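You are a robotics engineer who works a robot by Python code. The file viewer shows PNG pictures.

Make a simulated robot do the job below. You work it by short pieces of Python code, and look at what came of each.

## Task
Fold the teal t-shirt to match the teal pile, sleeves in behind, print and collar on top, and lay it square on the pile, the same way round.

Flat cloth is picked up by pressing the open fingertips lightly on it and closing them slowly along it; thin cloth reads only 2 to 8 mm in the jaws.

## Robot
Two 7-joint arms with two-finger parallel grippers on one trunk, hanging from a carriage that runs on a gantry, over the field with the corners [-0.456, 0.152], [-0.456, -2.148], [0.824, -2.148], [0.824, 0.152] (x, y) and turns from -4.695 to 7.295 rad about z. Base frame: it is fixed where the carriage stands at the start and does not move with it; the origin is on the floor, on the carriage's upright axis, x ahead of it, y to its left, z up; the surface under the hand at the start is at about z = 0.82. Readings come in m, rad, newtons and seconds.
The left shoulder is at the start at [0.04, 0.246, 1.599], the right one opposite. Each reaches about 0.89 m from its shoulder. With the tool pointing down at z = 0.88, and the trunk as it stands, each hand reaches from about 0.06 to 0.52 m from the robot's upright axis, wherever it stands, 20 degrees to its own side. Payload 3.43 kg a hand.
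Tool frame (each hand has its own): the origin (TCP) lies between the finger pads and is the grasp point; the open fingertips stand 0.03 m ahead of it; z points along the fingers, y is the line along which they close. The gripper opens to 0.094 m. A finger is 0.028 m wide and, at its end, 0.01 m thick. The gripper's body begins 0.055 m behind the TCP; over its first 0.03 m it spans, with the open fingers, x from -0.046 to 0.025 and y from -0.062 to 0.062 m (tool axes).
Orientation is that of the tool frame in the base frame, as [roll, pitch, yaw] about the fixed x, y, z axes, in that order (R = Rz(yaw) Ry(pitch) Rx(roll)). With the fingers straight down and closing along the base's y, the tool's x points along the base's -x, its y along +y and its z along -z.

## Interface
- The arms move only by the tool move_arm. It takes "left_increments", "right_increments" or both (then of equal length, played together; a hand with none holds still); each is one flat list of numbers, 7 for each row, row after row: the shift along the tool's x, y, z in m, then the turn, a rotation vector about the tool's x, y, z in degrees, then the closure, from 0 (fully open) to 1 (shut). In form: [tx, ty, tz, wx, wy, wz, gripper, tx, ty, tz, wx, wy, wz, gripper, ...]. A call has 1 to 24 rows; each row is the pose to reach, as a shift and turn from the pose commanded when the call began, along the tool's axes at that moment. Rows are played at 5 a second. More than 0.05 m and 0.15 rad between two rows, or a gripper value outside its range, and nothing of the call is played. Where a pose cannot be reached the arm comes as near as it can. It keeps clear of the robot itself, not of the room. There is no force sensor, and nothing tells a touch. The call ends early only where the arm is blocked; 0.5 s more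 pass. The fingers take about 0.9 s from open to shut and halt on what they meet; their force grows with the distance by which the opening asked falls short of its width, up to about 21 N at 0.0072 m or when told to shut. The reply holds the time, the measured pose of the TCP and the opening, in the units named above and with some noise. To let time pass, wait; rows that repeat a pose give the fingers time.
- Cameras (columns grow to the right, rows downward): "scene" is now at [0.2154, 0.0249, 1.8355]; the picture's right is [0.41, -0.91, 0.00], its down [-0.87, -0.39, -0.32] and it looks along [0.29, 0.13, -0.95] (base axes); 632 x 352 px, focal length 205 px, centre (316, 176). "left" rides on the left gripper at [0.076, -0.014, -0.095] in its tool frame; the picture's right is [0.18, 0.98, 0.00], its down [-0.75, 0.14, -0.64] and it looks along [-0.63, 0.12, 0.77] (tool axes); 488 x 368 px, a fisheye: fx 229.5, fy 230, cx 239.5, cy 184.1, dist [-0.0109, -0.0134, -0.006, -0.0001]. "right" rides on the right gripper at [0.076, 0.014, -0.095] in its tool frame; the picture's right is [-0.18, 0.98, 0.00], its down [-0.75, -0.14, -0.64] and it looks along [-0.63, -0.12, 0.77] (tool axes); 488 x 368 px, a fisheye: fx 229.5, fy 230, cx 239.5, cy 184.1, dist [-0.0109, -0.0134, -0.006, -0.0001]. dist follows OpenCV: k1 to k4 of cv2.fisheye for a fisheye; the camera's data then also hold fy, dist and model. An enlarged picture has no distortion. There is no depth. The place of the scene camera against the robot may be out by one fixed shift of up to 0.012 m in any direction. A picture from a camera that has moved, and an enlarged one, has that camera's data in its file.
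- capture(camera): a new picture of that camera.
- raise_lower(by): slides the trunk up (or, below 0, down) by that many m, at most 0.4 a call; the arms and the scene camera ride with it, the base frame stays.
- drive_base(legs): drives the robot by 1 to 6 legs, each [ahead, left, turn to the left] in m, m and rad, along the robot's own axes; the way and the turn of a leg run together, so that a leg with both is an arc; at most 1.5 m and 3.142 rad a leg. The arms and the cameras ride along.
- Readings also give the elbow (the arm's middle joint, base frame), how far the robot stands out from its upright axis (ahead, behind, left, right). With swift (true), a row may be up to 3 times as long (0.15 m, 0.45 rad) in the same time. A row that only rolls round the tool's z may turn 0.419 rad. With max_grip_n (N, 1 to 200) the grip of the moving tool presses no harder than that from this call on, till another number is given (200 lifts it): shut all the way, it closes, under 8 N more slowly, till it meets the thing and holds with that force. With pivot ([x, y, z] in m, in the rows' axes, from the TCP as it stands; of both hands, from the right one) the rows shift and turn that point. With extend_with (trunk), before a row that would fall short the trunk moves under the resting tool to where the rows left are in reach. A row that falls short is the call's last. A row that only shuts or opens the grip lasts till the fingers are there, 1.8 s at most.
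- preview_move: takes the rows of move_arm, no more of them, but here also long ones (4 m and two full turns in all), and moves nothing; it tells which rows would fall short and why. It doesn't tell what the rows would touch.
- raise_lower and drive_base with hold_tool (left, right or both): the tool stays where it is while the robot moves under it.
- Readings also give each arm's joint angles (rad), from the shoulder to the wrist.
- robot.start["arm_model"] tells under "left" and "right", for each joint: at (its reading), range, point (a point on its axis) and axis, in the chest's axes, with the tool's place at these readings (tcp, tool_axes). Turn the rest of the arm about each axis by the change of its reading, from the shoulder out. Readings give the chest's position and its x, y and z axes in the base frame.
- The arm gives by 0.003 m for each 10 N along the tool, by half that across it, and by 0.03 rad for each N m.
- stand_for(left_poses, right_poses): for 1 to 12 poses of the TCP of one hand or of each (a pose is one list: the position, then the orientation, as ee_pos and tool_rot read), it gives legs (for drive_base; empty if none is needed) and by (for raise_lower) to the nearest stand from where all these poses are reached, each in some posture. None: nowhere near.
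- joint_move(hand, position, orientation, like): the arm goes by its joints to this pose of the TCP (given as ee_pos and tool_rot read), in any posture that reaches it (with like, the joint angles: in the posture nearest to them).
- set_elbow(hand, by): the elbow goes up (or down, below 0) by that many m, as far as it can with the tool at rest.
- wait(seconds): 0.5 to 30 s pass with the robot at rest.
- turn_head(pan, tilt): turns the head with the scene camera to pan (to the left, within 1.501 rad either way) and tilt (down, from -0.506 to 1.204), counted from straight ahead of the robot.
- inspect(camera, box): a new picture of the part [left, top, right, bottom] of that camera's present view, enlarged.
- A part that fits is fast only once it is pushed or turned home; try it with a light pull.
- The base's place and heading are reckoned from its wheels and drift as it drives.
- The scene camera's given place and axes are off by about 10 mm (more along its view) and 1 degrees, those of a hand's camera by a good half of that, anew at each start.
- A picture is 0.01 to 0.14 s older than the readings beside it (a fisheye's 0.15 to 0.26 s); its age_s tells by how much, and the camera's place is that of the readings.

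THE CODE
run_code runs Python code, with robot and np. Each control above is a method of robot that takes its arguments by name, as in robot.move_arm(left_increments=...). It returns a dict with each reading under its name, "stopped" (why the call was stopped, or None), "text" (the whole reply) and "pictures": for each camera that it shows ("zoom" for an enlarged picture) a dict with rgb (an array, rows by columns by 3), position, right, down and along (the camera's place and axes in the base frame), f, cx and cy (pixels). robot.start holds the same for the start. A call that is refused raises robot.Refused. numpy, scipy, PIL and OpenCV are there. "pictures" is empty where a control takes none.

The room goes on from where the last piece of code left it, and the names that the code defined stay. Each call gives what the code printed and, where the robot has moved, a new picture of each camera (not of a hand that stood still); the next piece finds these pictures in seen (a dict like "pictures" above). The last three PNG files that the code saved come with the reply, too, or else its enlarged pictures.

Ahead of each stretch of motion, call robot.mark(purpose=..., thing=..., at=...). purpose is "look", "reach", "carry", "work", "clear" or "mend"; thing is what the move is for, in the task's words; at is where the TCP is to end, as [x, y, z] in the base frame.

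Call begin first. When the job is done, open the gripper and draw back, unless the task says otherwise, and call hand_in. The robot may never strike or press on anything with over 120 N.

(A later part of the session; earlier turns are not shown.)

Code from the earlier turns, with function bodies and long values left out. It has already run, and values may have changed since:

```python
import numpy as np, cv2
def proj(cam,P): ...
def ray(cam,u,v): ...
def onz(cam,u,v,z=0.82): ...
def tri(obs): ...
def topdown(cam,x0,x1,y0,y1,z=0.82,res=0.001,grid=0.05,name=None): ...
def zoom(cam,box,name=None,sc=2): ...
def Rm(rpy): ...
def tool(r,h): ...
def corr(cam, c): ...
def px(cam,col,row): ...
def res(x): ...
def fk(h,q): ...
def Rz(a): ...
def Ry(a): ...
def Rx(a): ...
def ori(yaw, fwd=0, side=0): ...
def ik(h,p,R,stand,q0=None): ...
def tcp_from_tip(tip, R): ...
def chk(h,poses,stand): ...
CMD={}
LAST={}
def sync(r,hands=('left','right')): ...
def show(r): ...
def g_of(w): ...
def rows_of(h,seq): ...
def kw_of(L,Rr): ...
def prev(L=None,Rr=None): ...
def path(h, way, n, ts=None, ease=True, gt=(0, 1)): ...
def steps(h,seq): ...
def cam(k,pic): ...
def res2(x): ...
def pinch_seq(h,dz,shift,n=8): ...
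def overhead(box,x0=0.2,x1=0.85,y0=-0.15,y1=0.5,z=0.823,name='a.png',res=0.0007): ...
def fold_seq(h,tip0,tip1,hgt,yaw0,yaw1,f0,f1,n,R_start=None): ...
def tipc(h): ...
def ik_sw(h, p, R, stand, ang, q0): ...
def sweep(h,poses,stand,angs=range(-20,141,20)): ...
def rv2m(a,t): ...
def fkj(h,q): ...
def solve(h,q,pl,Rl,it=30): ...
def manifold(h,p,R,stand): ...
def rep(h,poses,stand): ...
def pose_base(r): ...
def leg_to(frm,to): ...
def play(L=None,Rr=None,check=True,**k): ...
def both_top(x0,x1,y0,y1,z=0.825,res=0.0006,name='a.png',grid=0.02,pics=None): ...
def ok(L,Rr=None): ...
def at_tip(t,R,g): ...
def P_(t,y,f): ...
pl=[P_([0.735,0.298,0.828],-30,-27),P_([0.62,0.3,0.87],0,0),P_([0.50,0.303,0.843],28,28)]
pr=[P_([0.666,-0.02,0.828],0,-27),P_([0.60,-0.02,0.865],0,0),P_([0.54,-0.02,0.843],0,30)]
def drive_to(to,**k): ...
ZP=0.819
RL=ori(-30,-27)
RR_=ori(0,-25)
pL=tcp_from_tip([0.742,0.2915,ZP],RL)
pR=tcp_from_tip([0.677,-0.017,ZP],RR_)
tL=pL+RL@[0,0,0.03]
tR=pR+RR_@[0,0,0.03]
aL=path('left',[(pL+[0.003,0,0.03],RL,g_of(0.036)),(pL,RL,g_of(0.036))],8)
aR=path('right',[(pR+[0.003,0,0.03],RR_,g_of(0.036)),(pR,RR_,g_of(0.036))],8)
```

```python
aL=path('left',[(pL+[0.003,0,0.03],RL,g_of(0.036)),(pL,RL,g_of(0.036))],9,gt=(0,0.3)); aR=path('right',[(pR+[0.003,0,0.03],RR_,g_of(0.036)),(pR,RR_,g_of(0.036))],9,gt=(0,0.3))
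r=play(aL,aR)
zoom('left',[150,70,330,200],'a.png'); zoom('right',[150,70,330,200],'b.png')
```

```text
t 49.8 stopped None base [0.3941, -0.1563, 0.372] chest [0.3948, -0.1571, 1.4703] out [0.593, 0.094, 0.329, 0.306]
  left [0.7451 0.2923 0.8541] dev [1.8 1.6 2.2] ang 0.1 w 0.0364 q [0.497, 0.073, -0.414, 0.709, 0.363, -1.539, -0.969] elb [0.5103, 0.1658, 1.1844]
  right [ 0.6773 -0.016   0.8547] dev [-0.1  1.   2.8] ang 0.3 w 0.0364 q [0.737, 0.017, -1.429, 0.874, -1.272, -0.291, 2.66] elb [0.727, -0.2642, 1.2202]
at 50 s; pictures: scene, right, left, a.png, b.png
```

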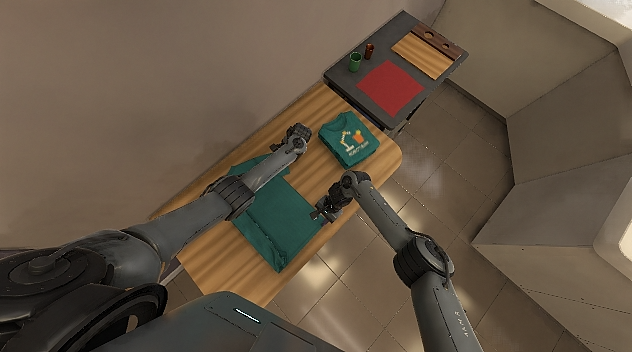

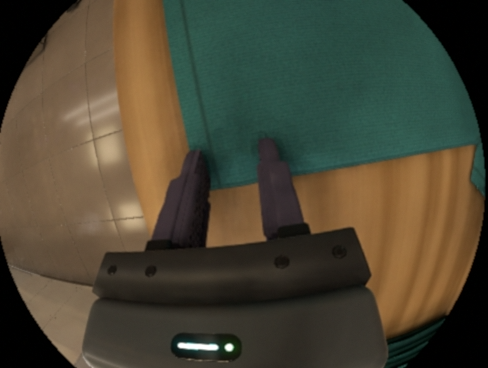

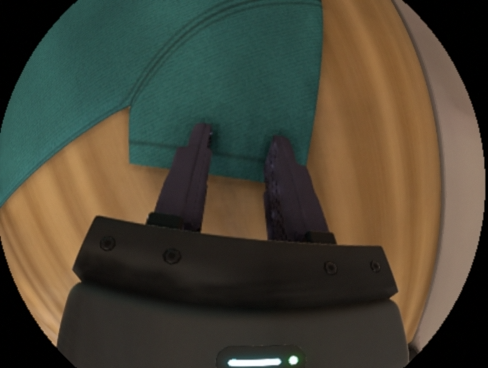

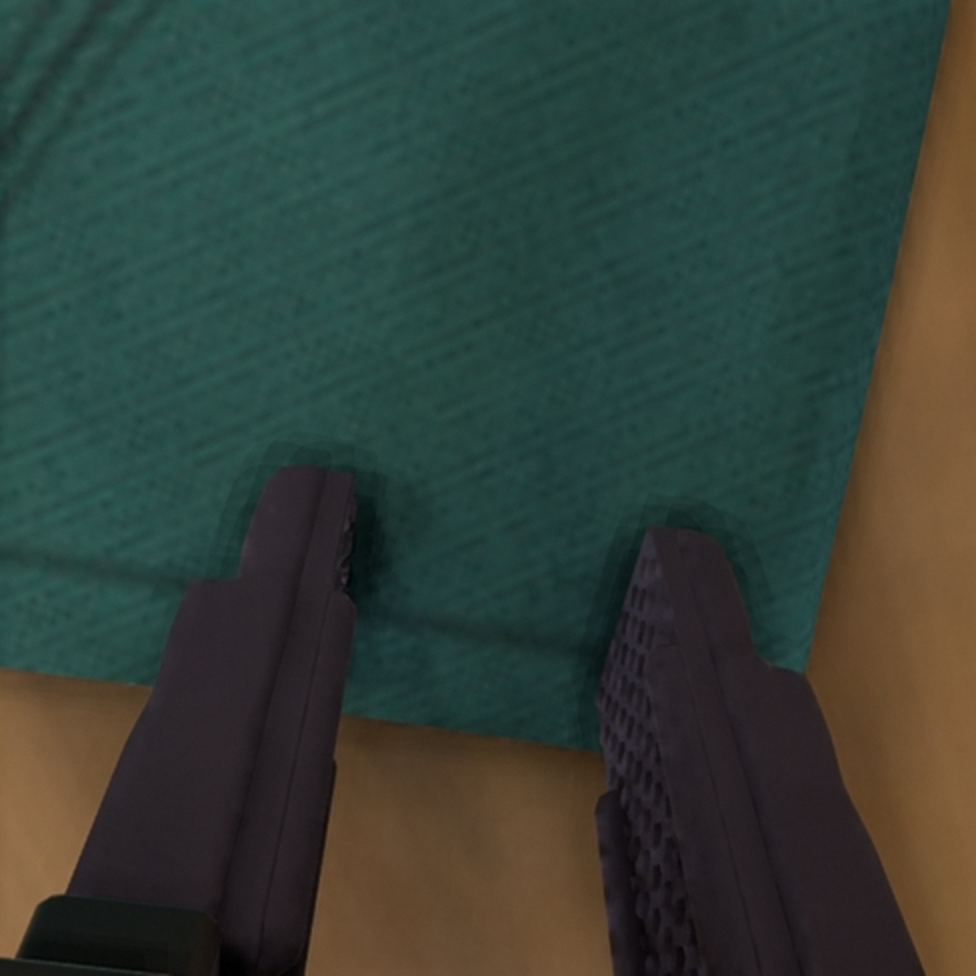

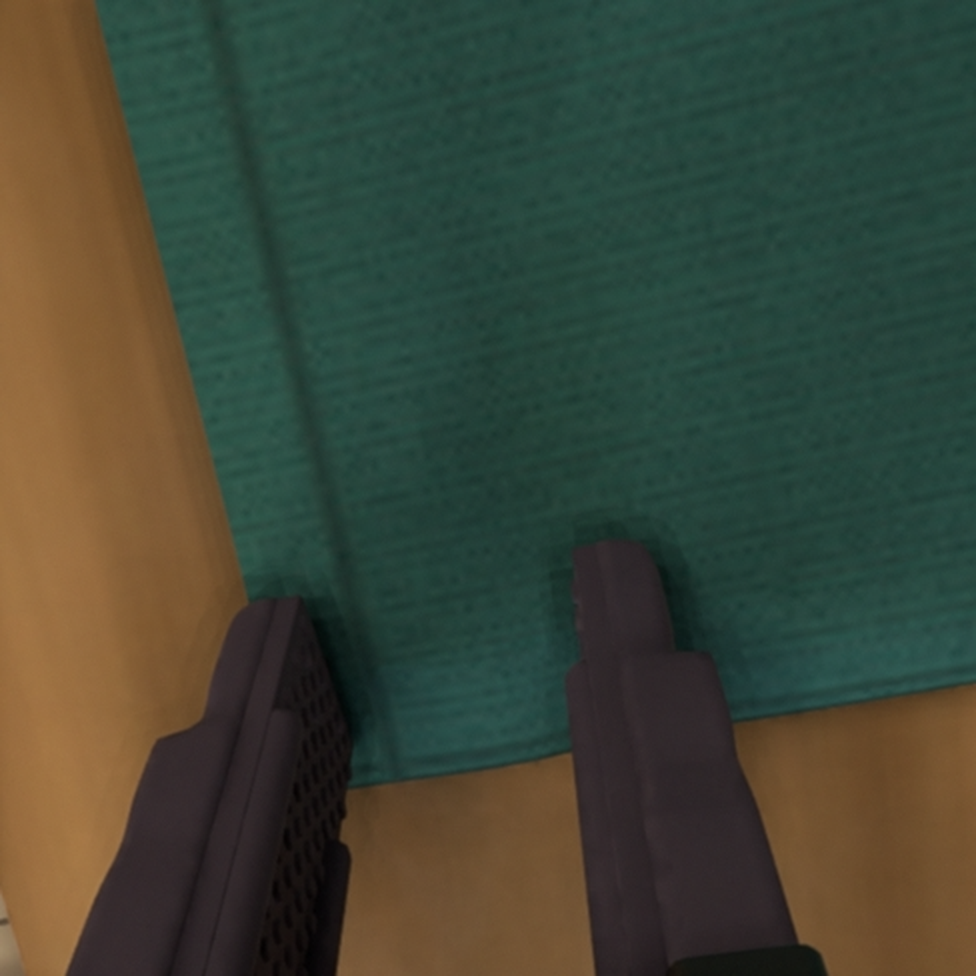

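```python
r=play(pinch_seq('left',0,[0,0,0],n=6),pinch_seq('right',0,[0,0.008,0],n=6))
zoom('left',[150,70,330,200],'b.png'); zoom('right',[150,70,330,200],'c.png'); zc=overhead([210,140,390,300])
```

```text
t 56.6 stopped None base [0.3946, -0.1553, 0.376] chest [0.3951, -0.157, 1.47] out [0.594, 0.094, 0.33, 0.304]
  left [0.7474 0.2948 0.8546] dev [4.1 4.1 2.7] ang 0.4 w 0.0056 q [0.497, 0.075, -0.415, 0.71, 0.363, -1.538, -0.967] elb [0.5103, 0.1658, 1.1844]
  right [ 0.6787 -0.0094  0.8542] dev [ 1.3 -0.4  2.3] ang 0.5 w 0.007 q [0.745, -0.014, -1.431, 0.822, -1.272, -0.279, 2.646] elb [0.7267, -0.2523, 1.2243]
at 57 s; pictures: scene, right, left, b.png, c.png, a.png
```

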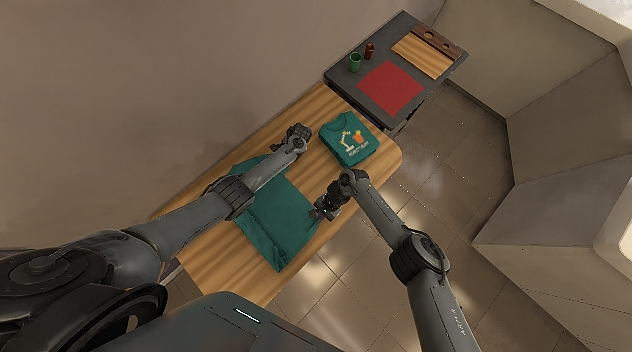

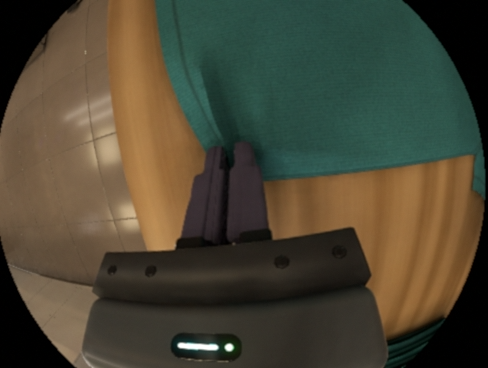

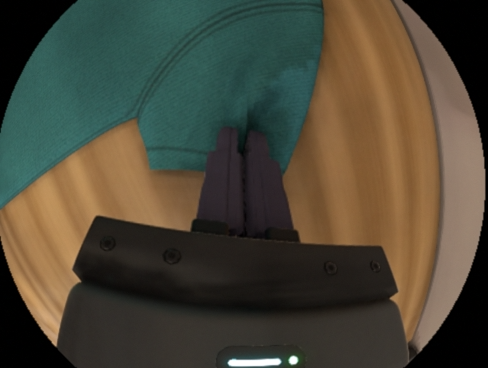

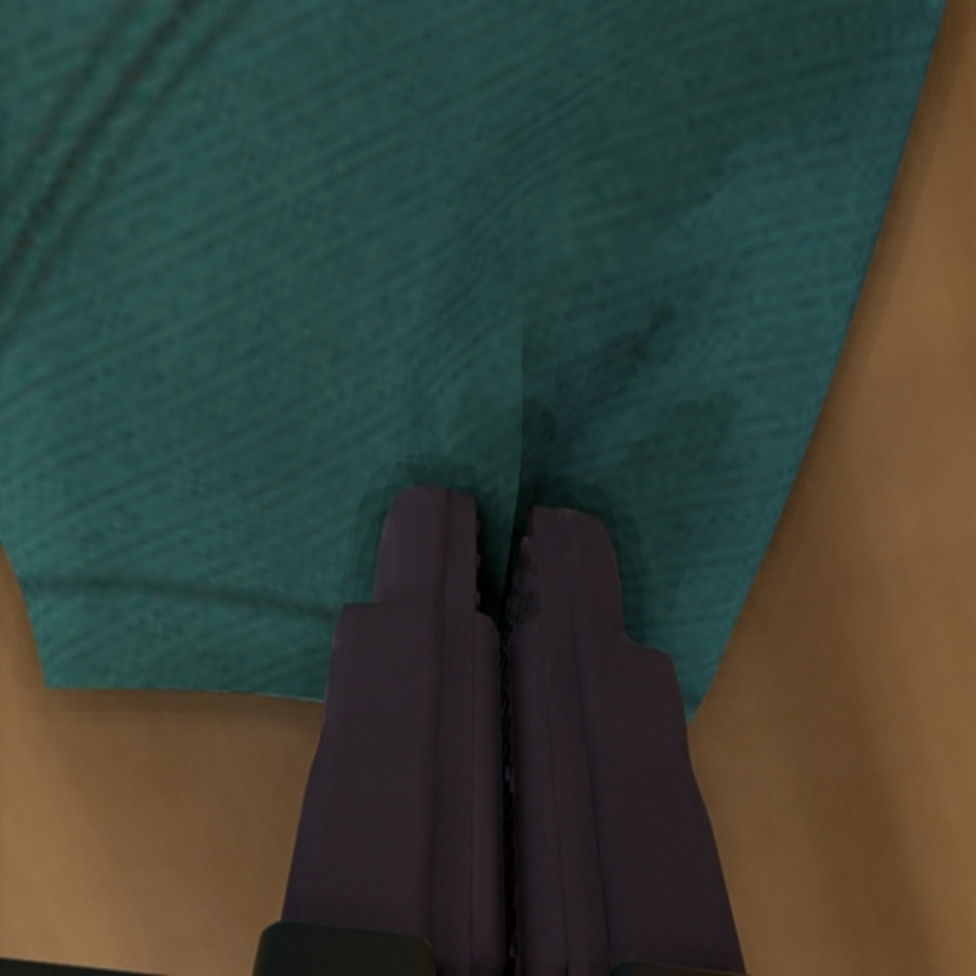

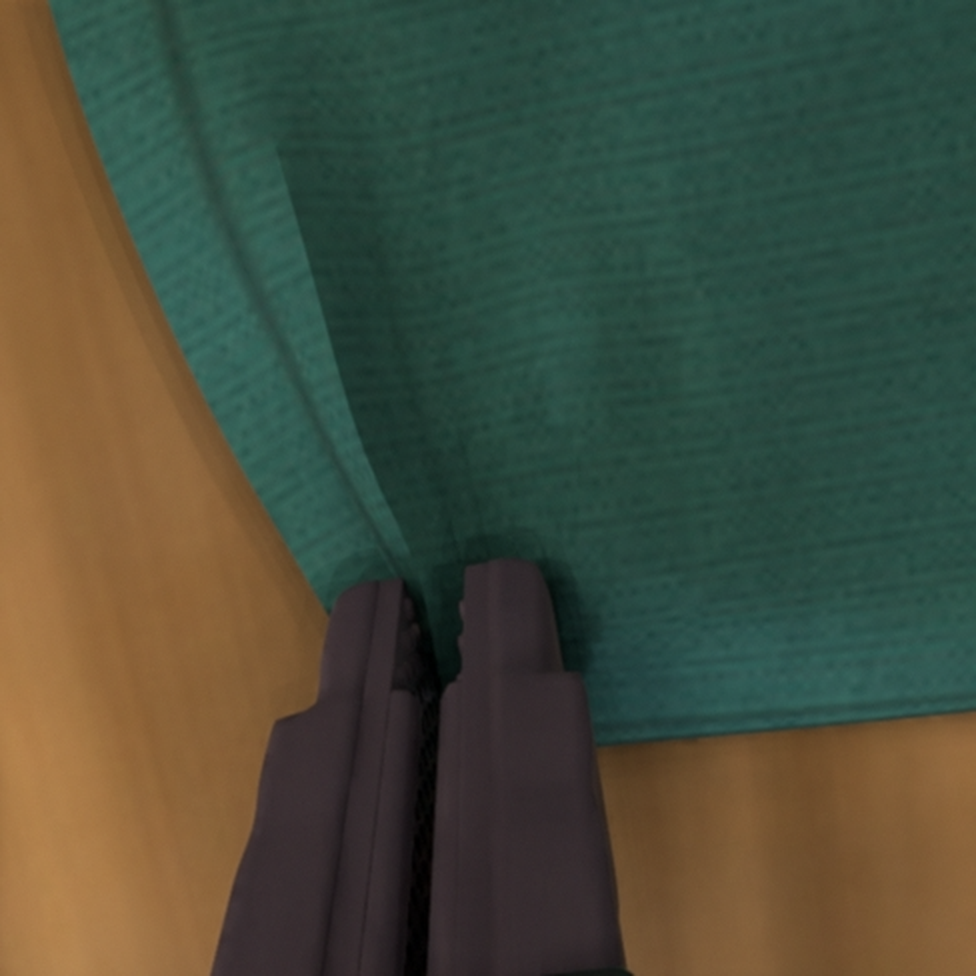

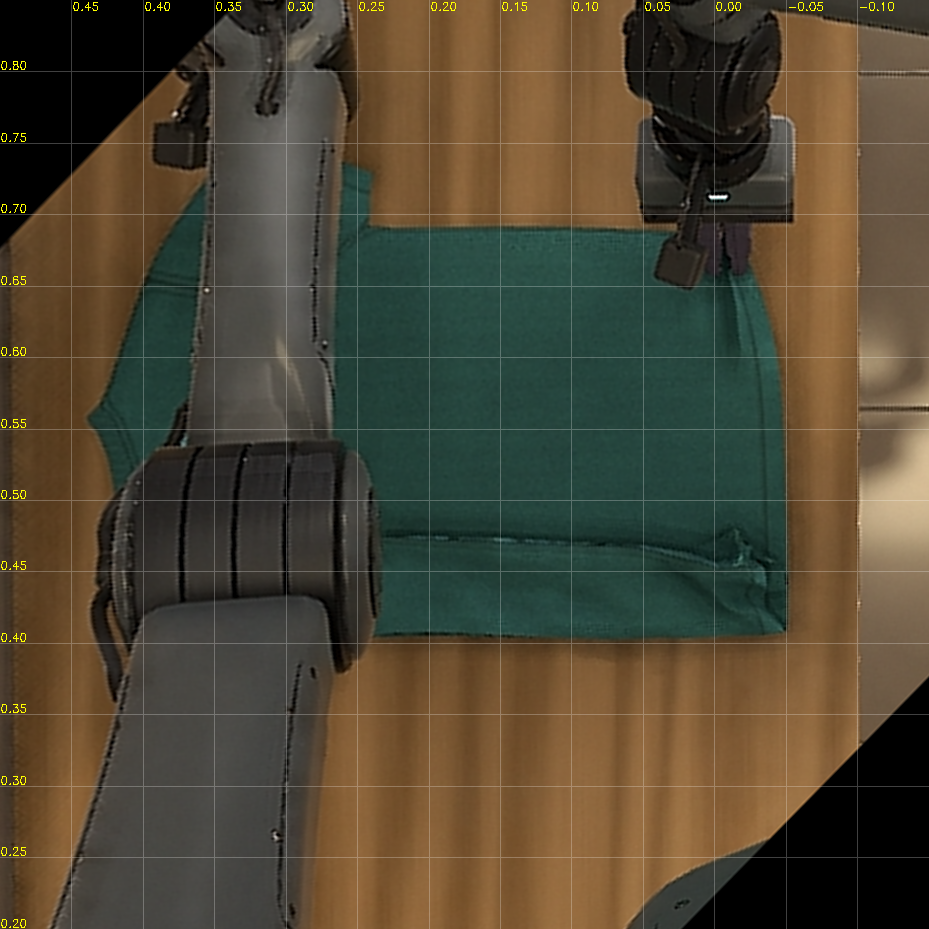

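```python
n=16
L=fold_seq('left',tipc('left'),[0.512,0.304,0.845],0.04,-30,30,-27,28,n)
Rr=fold_seq('right',tipc('right'),[0.553,-0.014,0.843],0.024,0,0,-25,30,n)
robot.mark(purpose='work',thing='fold the far side and sleeve of the teal t-shirt in',at=[float(v) for v in L[-1][0]])
r=play(L,Rr)
zc=overhead([210,140,390,300]); both_top(0.38,0.68,-0.1,0.5,res=0.0005,name='b.png')
```

```text
t 61.4 stopped None base [0.3946, -0.1553, 0.376] chest [0.3939, -0.1578, 1.4699] out [0.293, 0.19, 0.431, 0.307]
  left [0.502  0.2995 0.8728] dev [2.2 2.5 1.3] ang 0.2 w 0.0031 q [-0.541, -0.169, 0.565, 1.848, -0.471, -0.775, 0.037] elb [0.2141, -0.0065, 1.1656]
  right [ 0.5382 -0.015   0.8697] dev [ 0.2 -1.   0.7] ang 0.2 w 0.0039 q [0.407, -0.058, -1.749, 1.351, -0.85, -1.62, 2.937] elb [0.6237, -0.2785, 1.159]
at 61 s; pictures: scene, right, left, a.png, b.png
```

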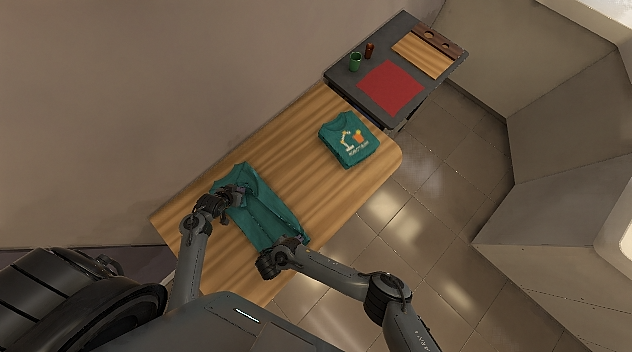

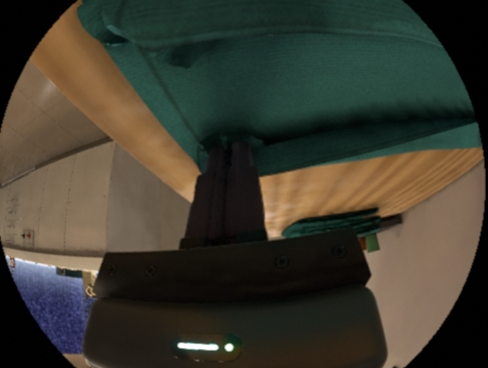

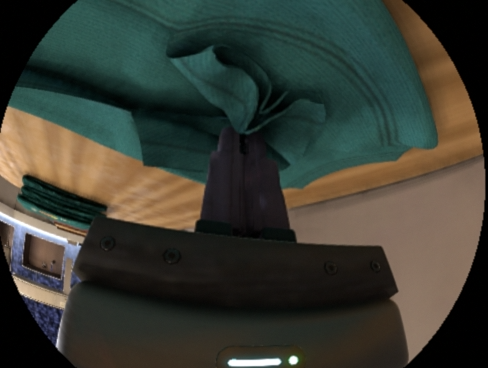

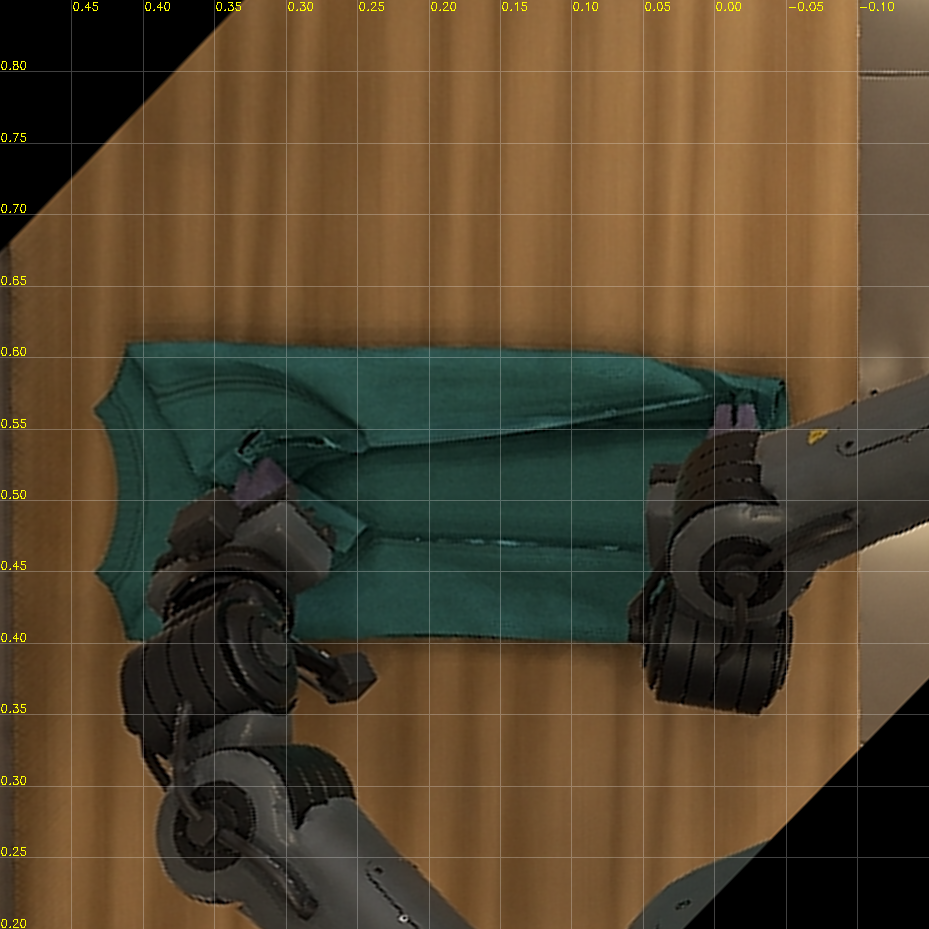

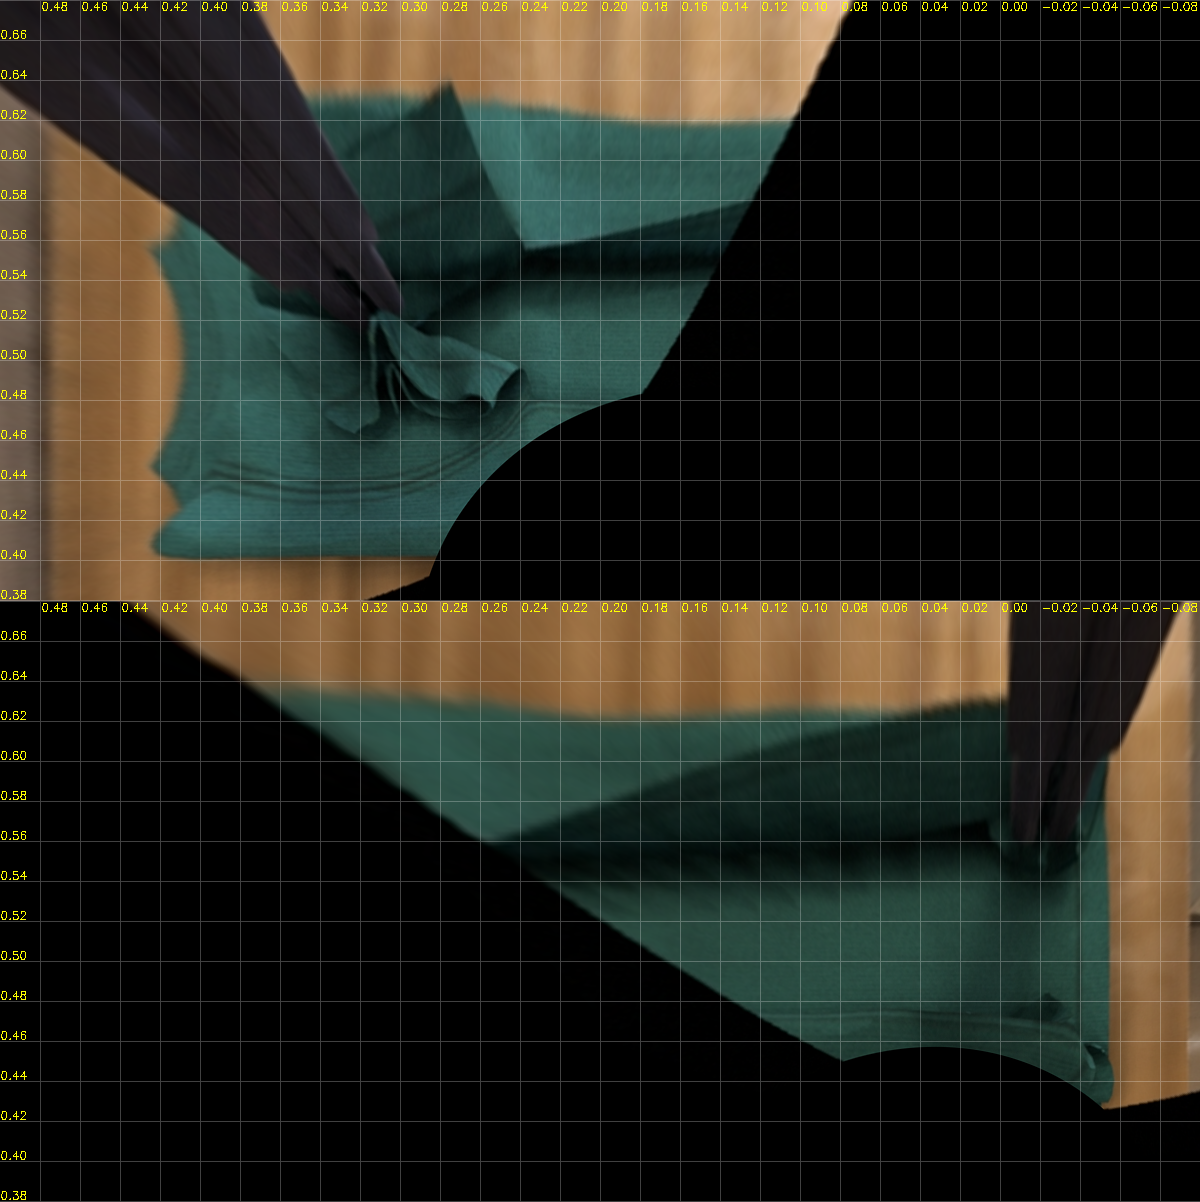

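```python
zoom('scene',[265,205,335,265],'a.png'); zoom('right',[110,60,350,230],'b.png'); zoom('scene',[200,150,290,230],'c.png')
```

```text
at 61 s; pictures: a.png, b.png, c.png
```

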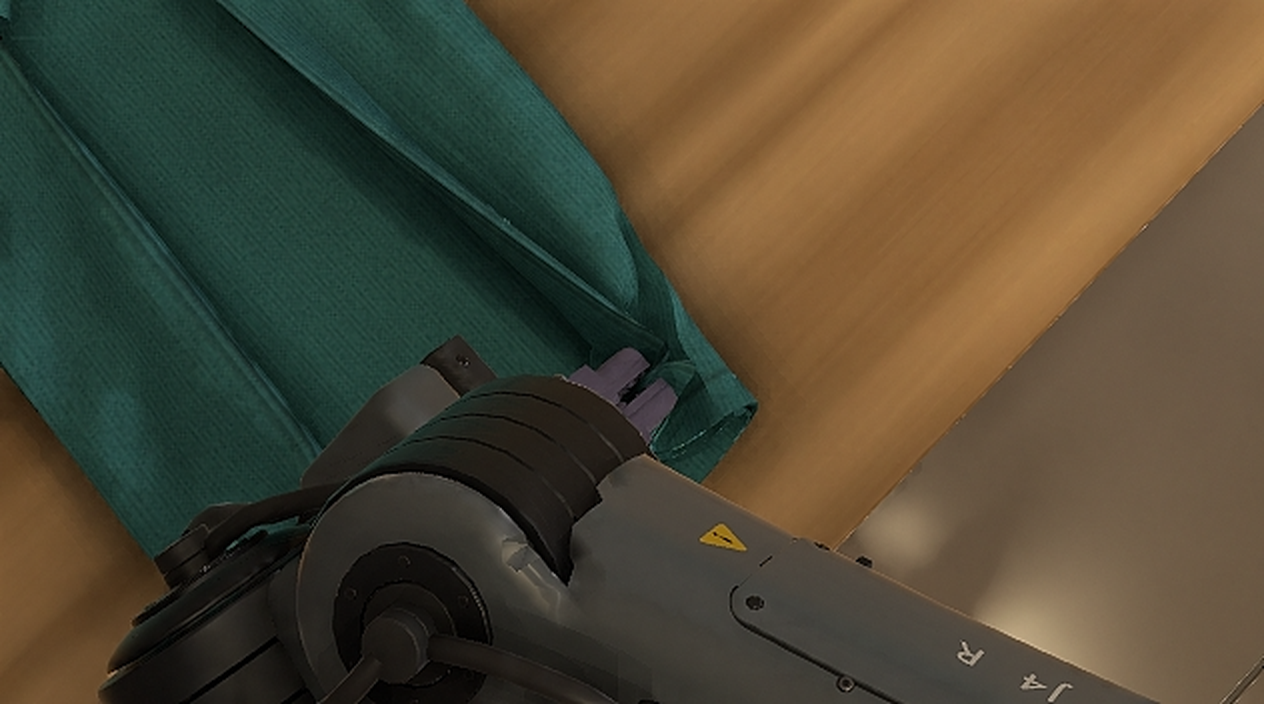

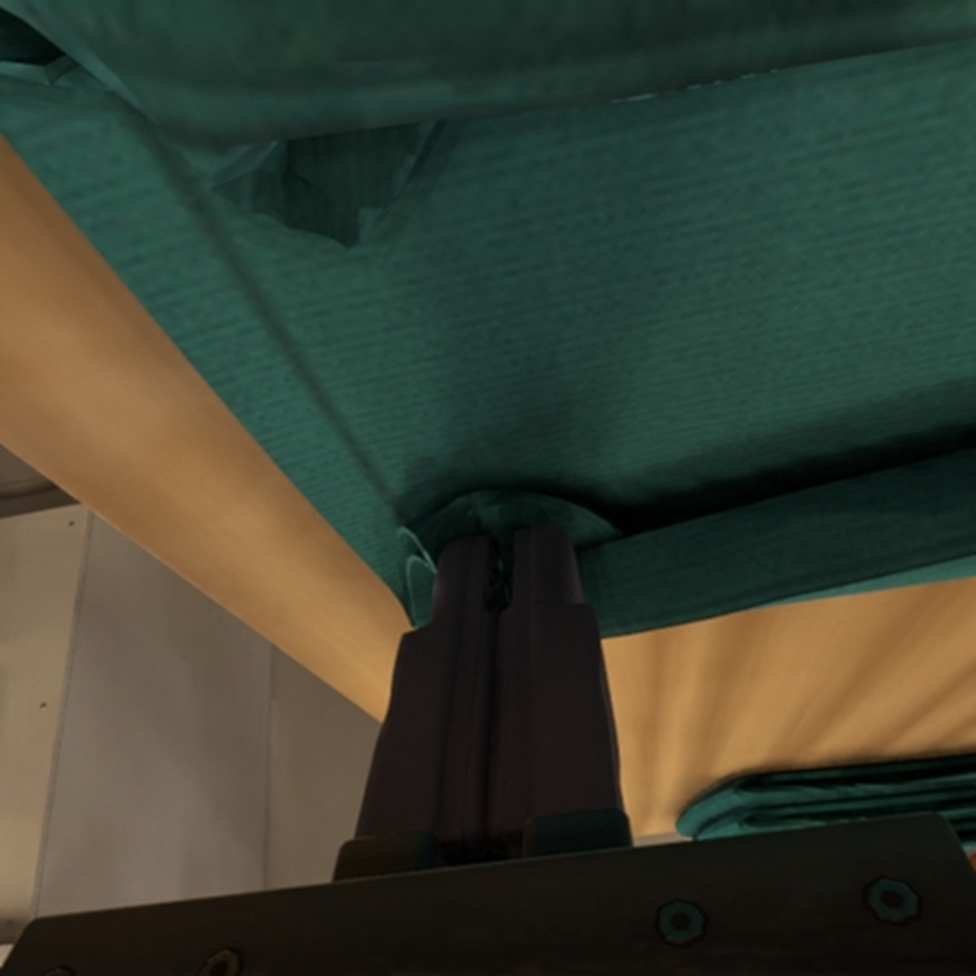

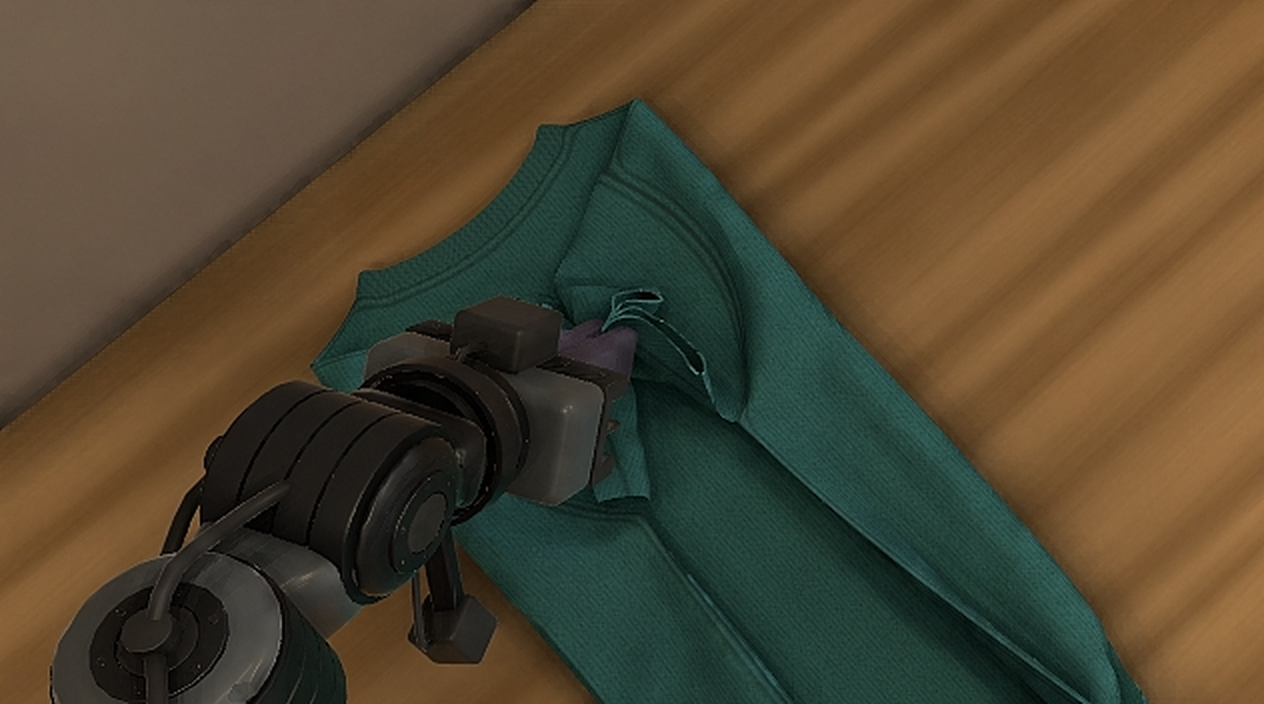

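```python
tl,tr=tipc('left'),tipc('right'); RLc,RRc=CMD['left'][1],CMD['right'][1]; go=g_of(0.04)
L=[at_tip(tl+[-0.006,0,0.002],RLc,1.0),at_tip(tl+[-0.011,0,0.003],RLc,1.0)]+[at_tip(tl+[-0.012-0.001*k,0,0.003],RLc,go) for k in range(4)]
Rr=[at_tip(tr+[-0.0005,0,0],RRc,1.0),at_tip(tr+[-0.001,0,-0.001],RRc,1.0)]+[at_tip(tr+[-0.002-0.001*k,0,-0.002],RRc,go) for k in range(4)]
for f_end in (0,10,20,28):
    L2=list(L);R2=list(Rr)
    for k,(dx,dz) in enumerate([(0.008,0.004),(0.016,0.014),(0.021,0.03),(0.022,0.05),(0.02,0.072),(0.017,0.09),(0.015,0.10)]):
        u=max(0,k-1)/5
        L2.append(at_tip(tl+[-0.012-dx,0,0.003+dz],ori(30,28+(f_end-28)*u),go)); R2.append(at_tip(tr+[-0.004-dx,0,dz],ori(0,30+(f_end-30)*u),go))
    if ok(L2,R2): break
print(f_end)
robot.mark(purpose='clear',thing='far side of the teal t-shirt',at=[float(v) for v in L2[-1][0]])
r=play(L2,R2)
zc=overhead([200,140,390,300]); zoom('right',[60,0,420,240],'b.png'); zoom('left',[60,0,420,240],'c.png')
```

```text
0
t 66.6 stopped None base [0.3946, -0.1553, 0.376] chest [0.3944, -0.1564, 1.4695] out [0.322, 0.094, 0.644, 0.316]
  left [0.4839 0.3079 0.9771] dev [-1.1  3.9 -0.9] ang 0.3 w 0.0401 q [-0.25, 1.246, -0.358, 2.053, -1.147, -0.562, 2.096] elb [0.2256, 0.3786, 1.3506]
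  right [ 0.5334 -0.0143  0.9728] dev [-0.6 -0.3 -0.2] ang 0.4 w 0.0397 q [-0.164, -0.019, -0.899, 1.815, -0.717, -1.777, 1.969] elb [0.4791, -0.355, 1.132]
at 67 s; pictures: scene, right, left, a.png, b.png, c.png
```

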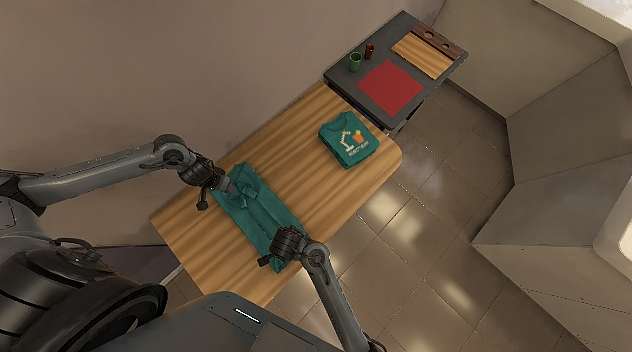

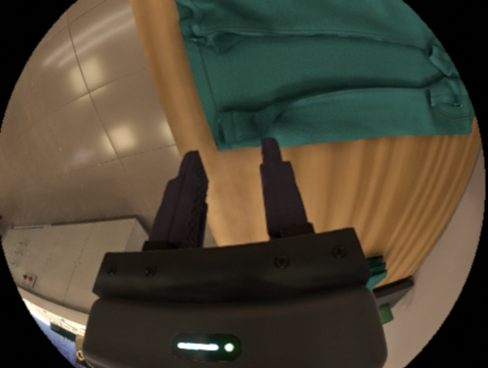

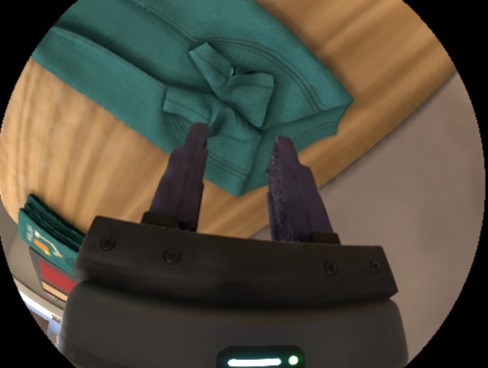

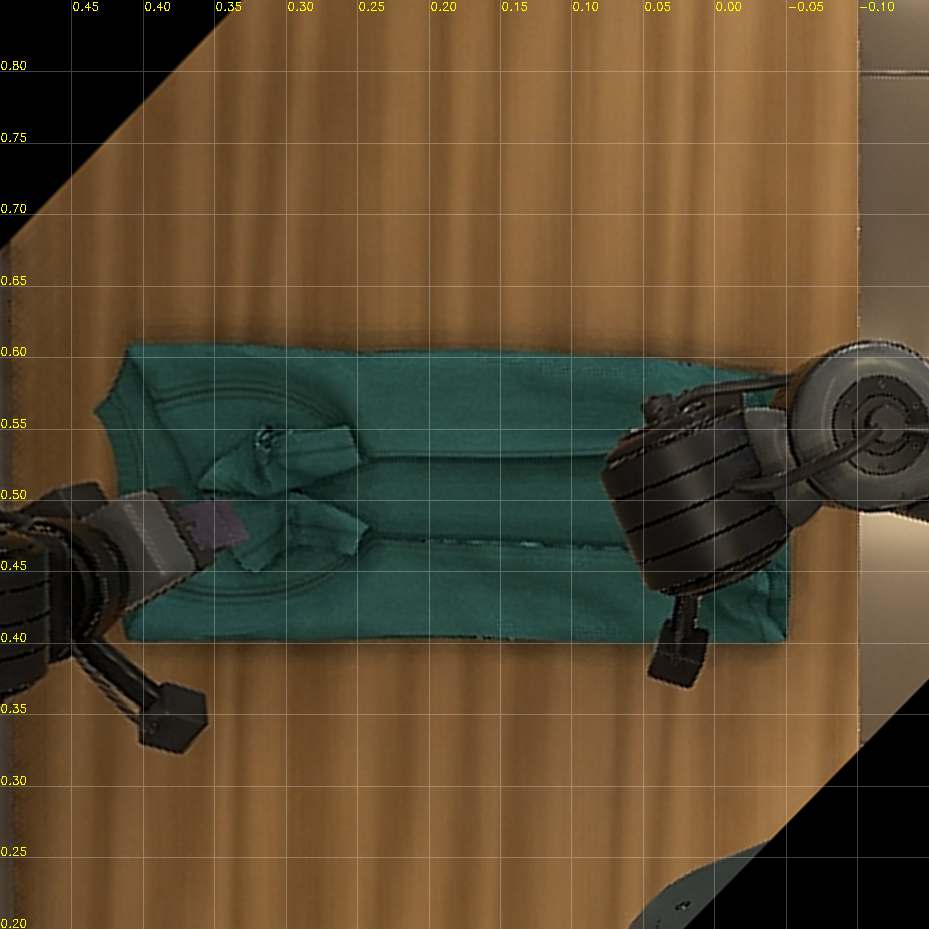

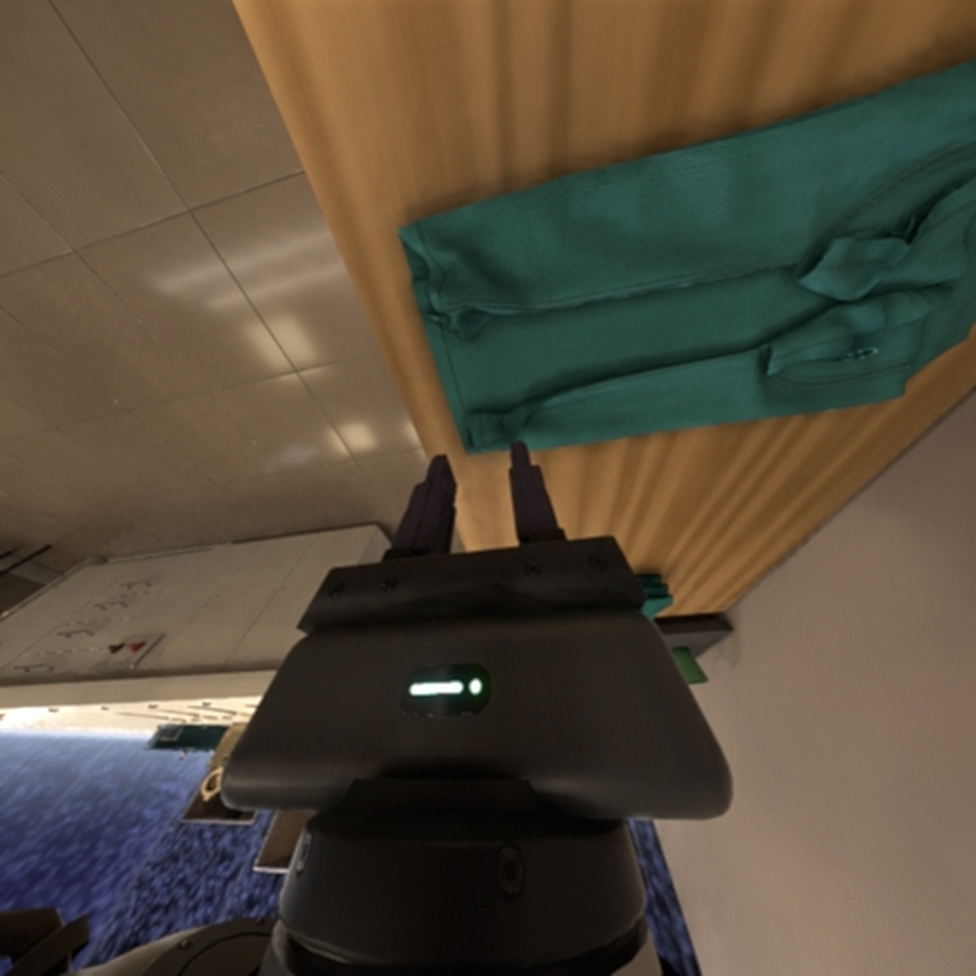

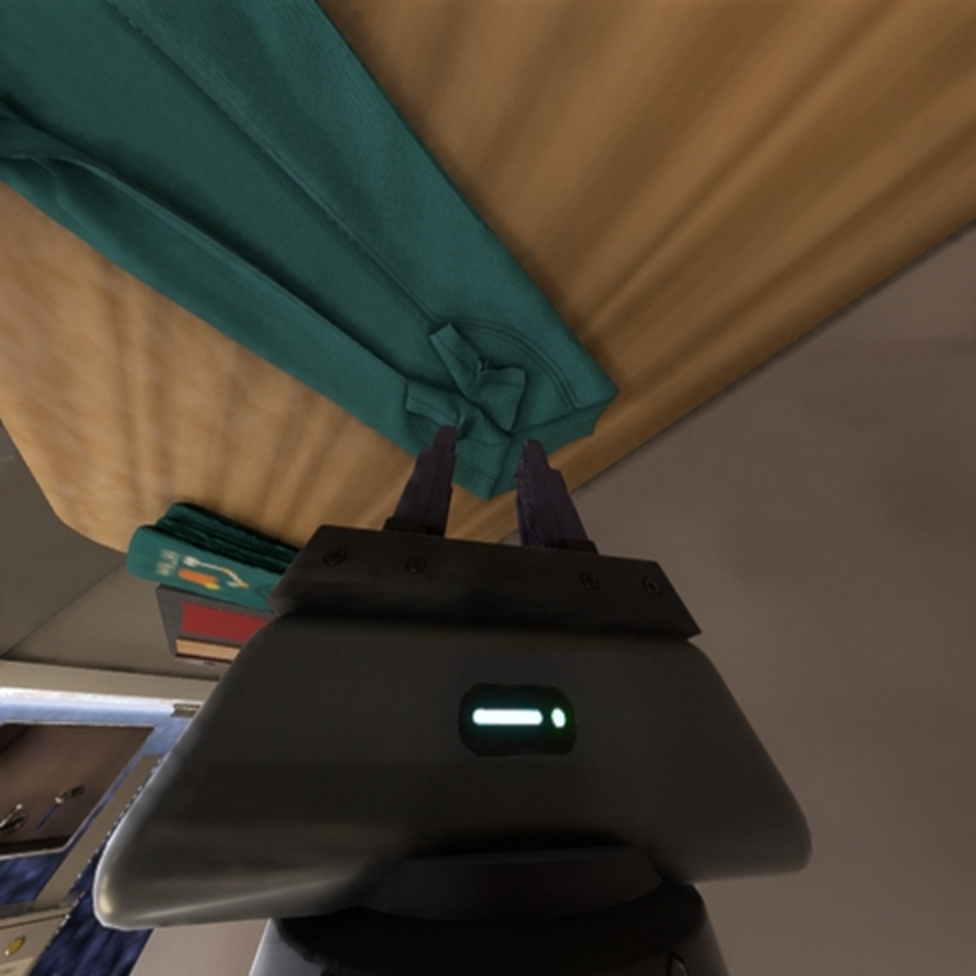

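```python
def swept(r,legs_to):
    # extreme y of shoulders, elbows and hands along a drive
    b=pose_base(r); pts=[]
    for h in('left','right'):
        p,R,P,_=fkj(h,r[h+'_joint angles']); pts+=[P[1],P[3],P[5],p]
    pts=np.array(pts); cur=b[:3].copy(); out=[]
    for to in legs_to:
        lg=leg_to(np.r_[cur,0],to)
        for k in range(20):
            cur[:2]+=Rz(cur[2]+np.degrees(lg[2])/40)[:2,:2]@np.array(lg[:2])/20; cur[2]+=np.degrees(lg[2])/20
            out.append(pts@Rz(cur[2]).T+[cur[0],cur[1],b[3]])
        print('leg',np.round(lg,3),'end',cur)
    out=np.array(out); print('max y',out[...,1].max(0).round(2),'\nmax x',out[...,0].max(0).round(2),'\nmin y',out[...,1].min(0).round(2),'\nmin x',out[...,0].min(0).round(2),'\nz',out[0,:,2].round(2))
swept(LAST['r'],[[0.497,-0.41,90]])
robot.mark(purpose='reach',thing='hem corners of the teal t-shirt',at=[0.425,-0.024,0.853])
r=drive_to([0.497,-0.41,90])
zc=overhead([230,60,400,250]); zoom('scene',[300,30,470,190],'b.png')
```

```text
leg [-0.161 -0.242  1.197] end [ 0.497 -0.41  90.   ]
max y [ 0.07  0.36  0.3   0.3  -0.37 -0.36 -0.02 -0.02] 
max x [0.32 0.19 0.45 0.45 0.74 0.71 0.52 0.52] 
min y [-0.37 -0.37 -0.16 -0.16 -0.4  -0.42 -0.23 -0.23] 
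min x [ 0.22 -0.09  0.1   0.1   0.53  0.49  0.41  0.41] 
z [1.47 1.35 1.17 0.98 1.47 1.13 1.16 0.97]
t 70.1 stopped None base [0.4978, -0.4124, 1.562] chest [0.4968, -0.4117, 1.4698] out [0.323, 0.094, 0.644, 0.315]
  left [ 0.1007 -0.1565  0.9788] dev [0. 0. 0.] ang 0.0 w 0.0401 q [-0.246, 1.244, -0.358, 2.053, -1.152, -0.562, 2.096] elb [-0.0677, -0.3683, 1.351]
  right [ 0.4155 -0.2309  0.9727] dev [0. 0. 0.] ang 0.0 w 0.0397 q [-0.162, -0.016, -0.902, 1.815, -0.717, -1.777, 1.974] elb [0.715, -0.4079, 1.1325]
[ 0.4968 -0.4117 89.639   1.4698]
at 70 s; pictures: scene, right, left, a.png, b.png
```

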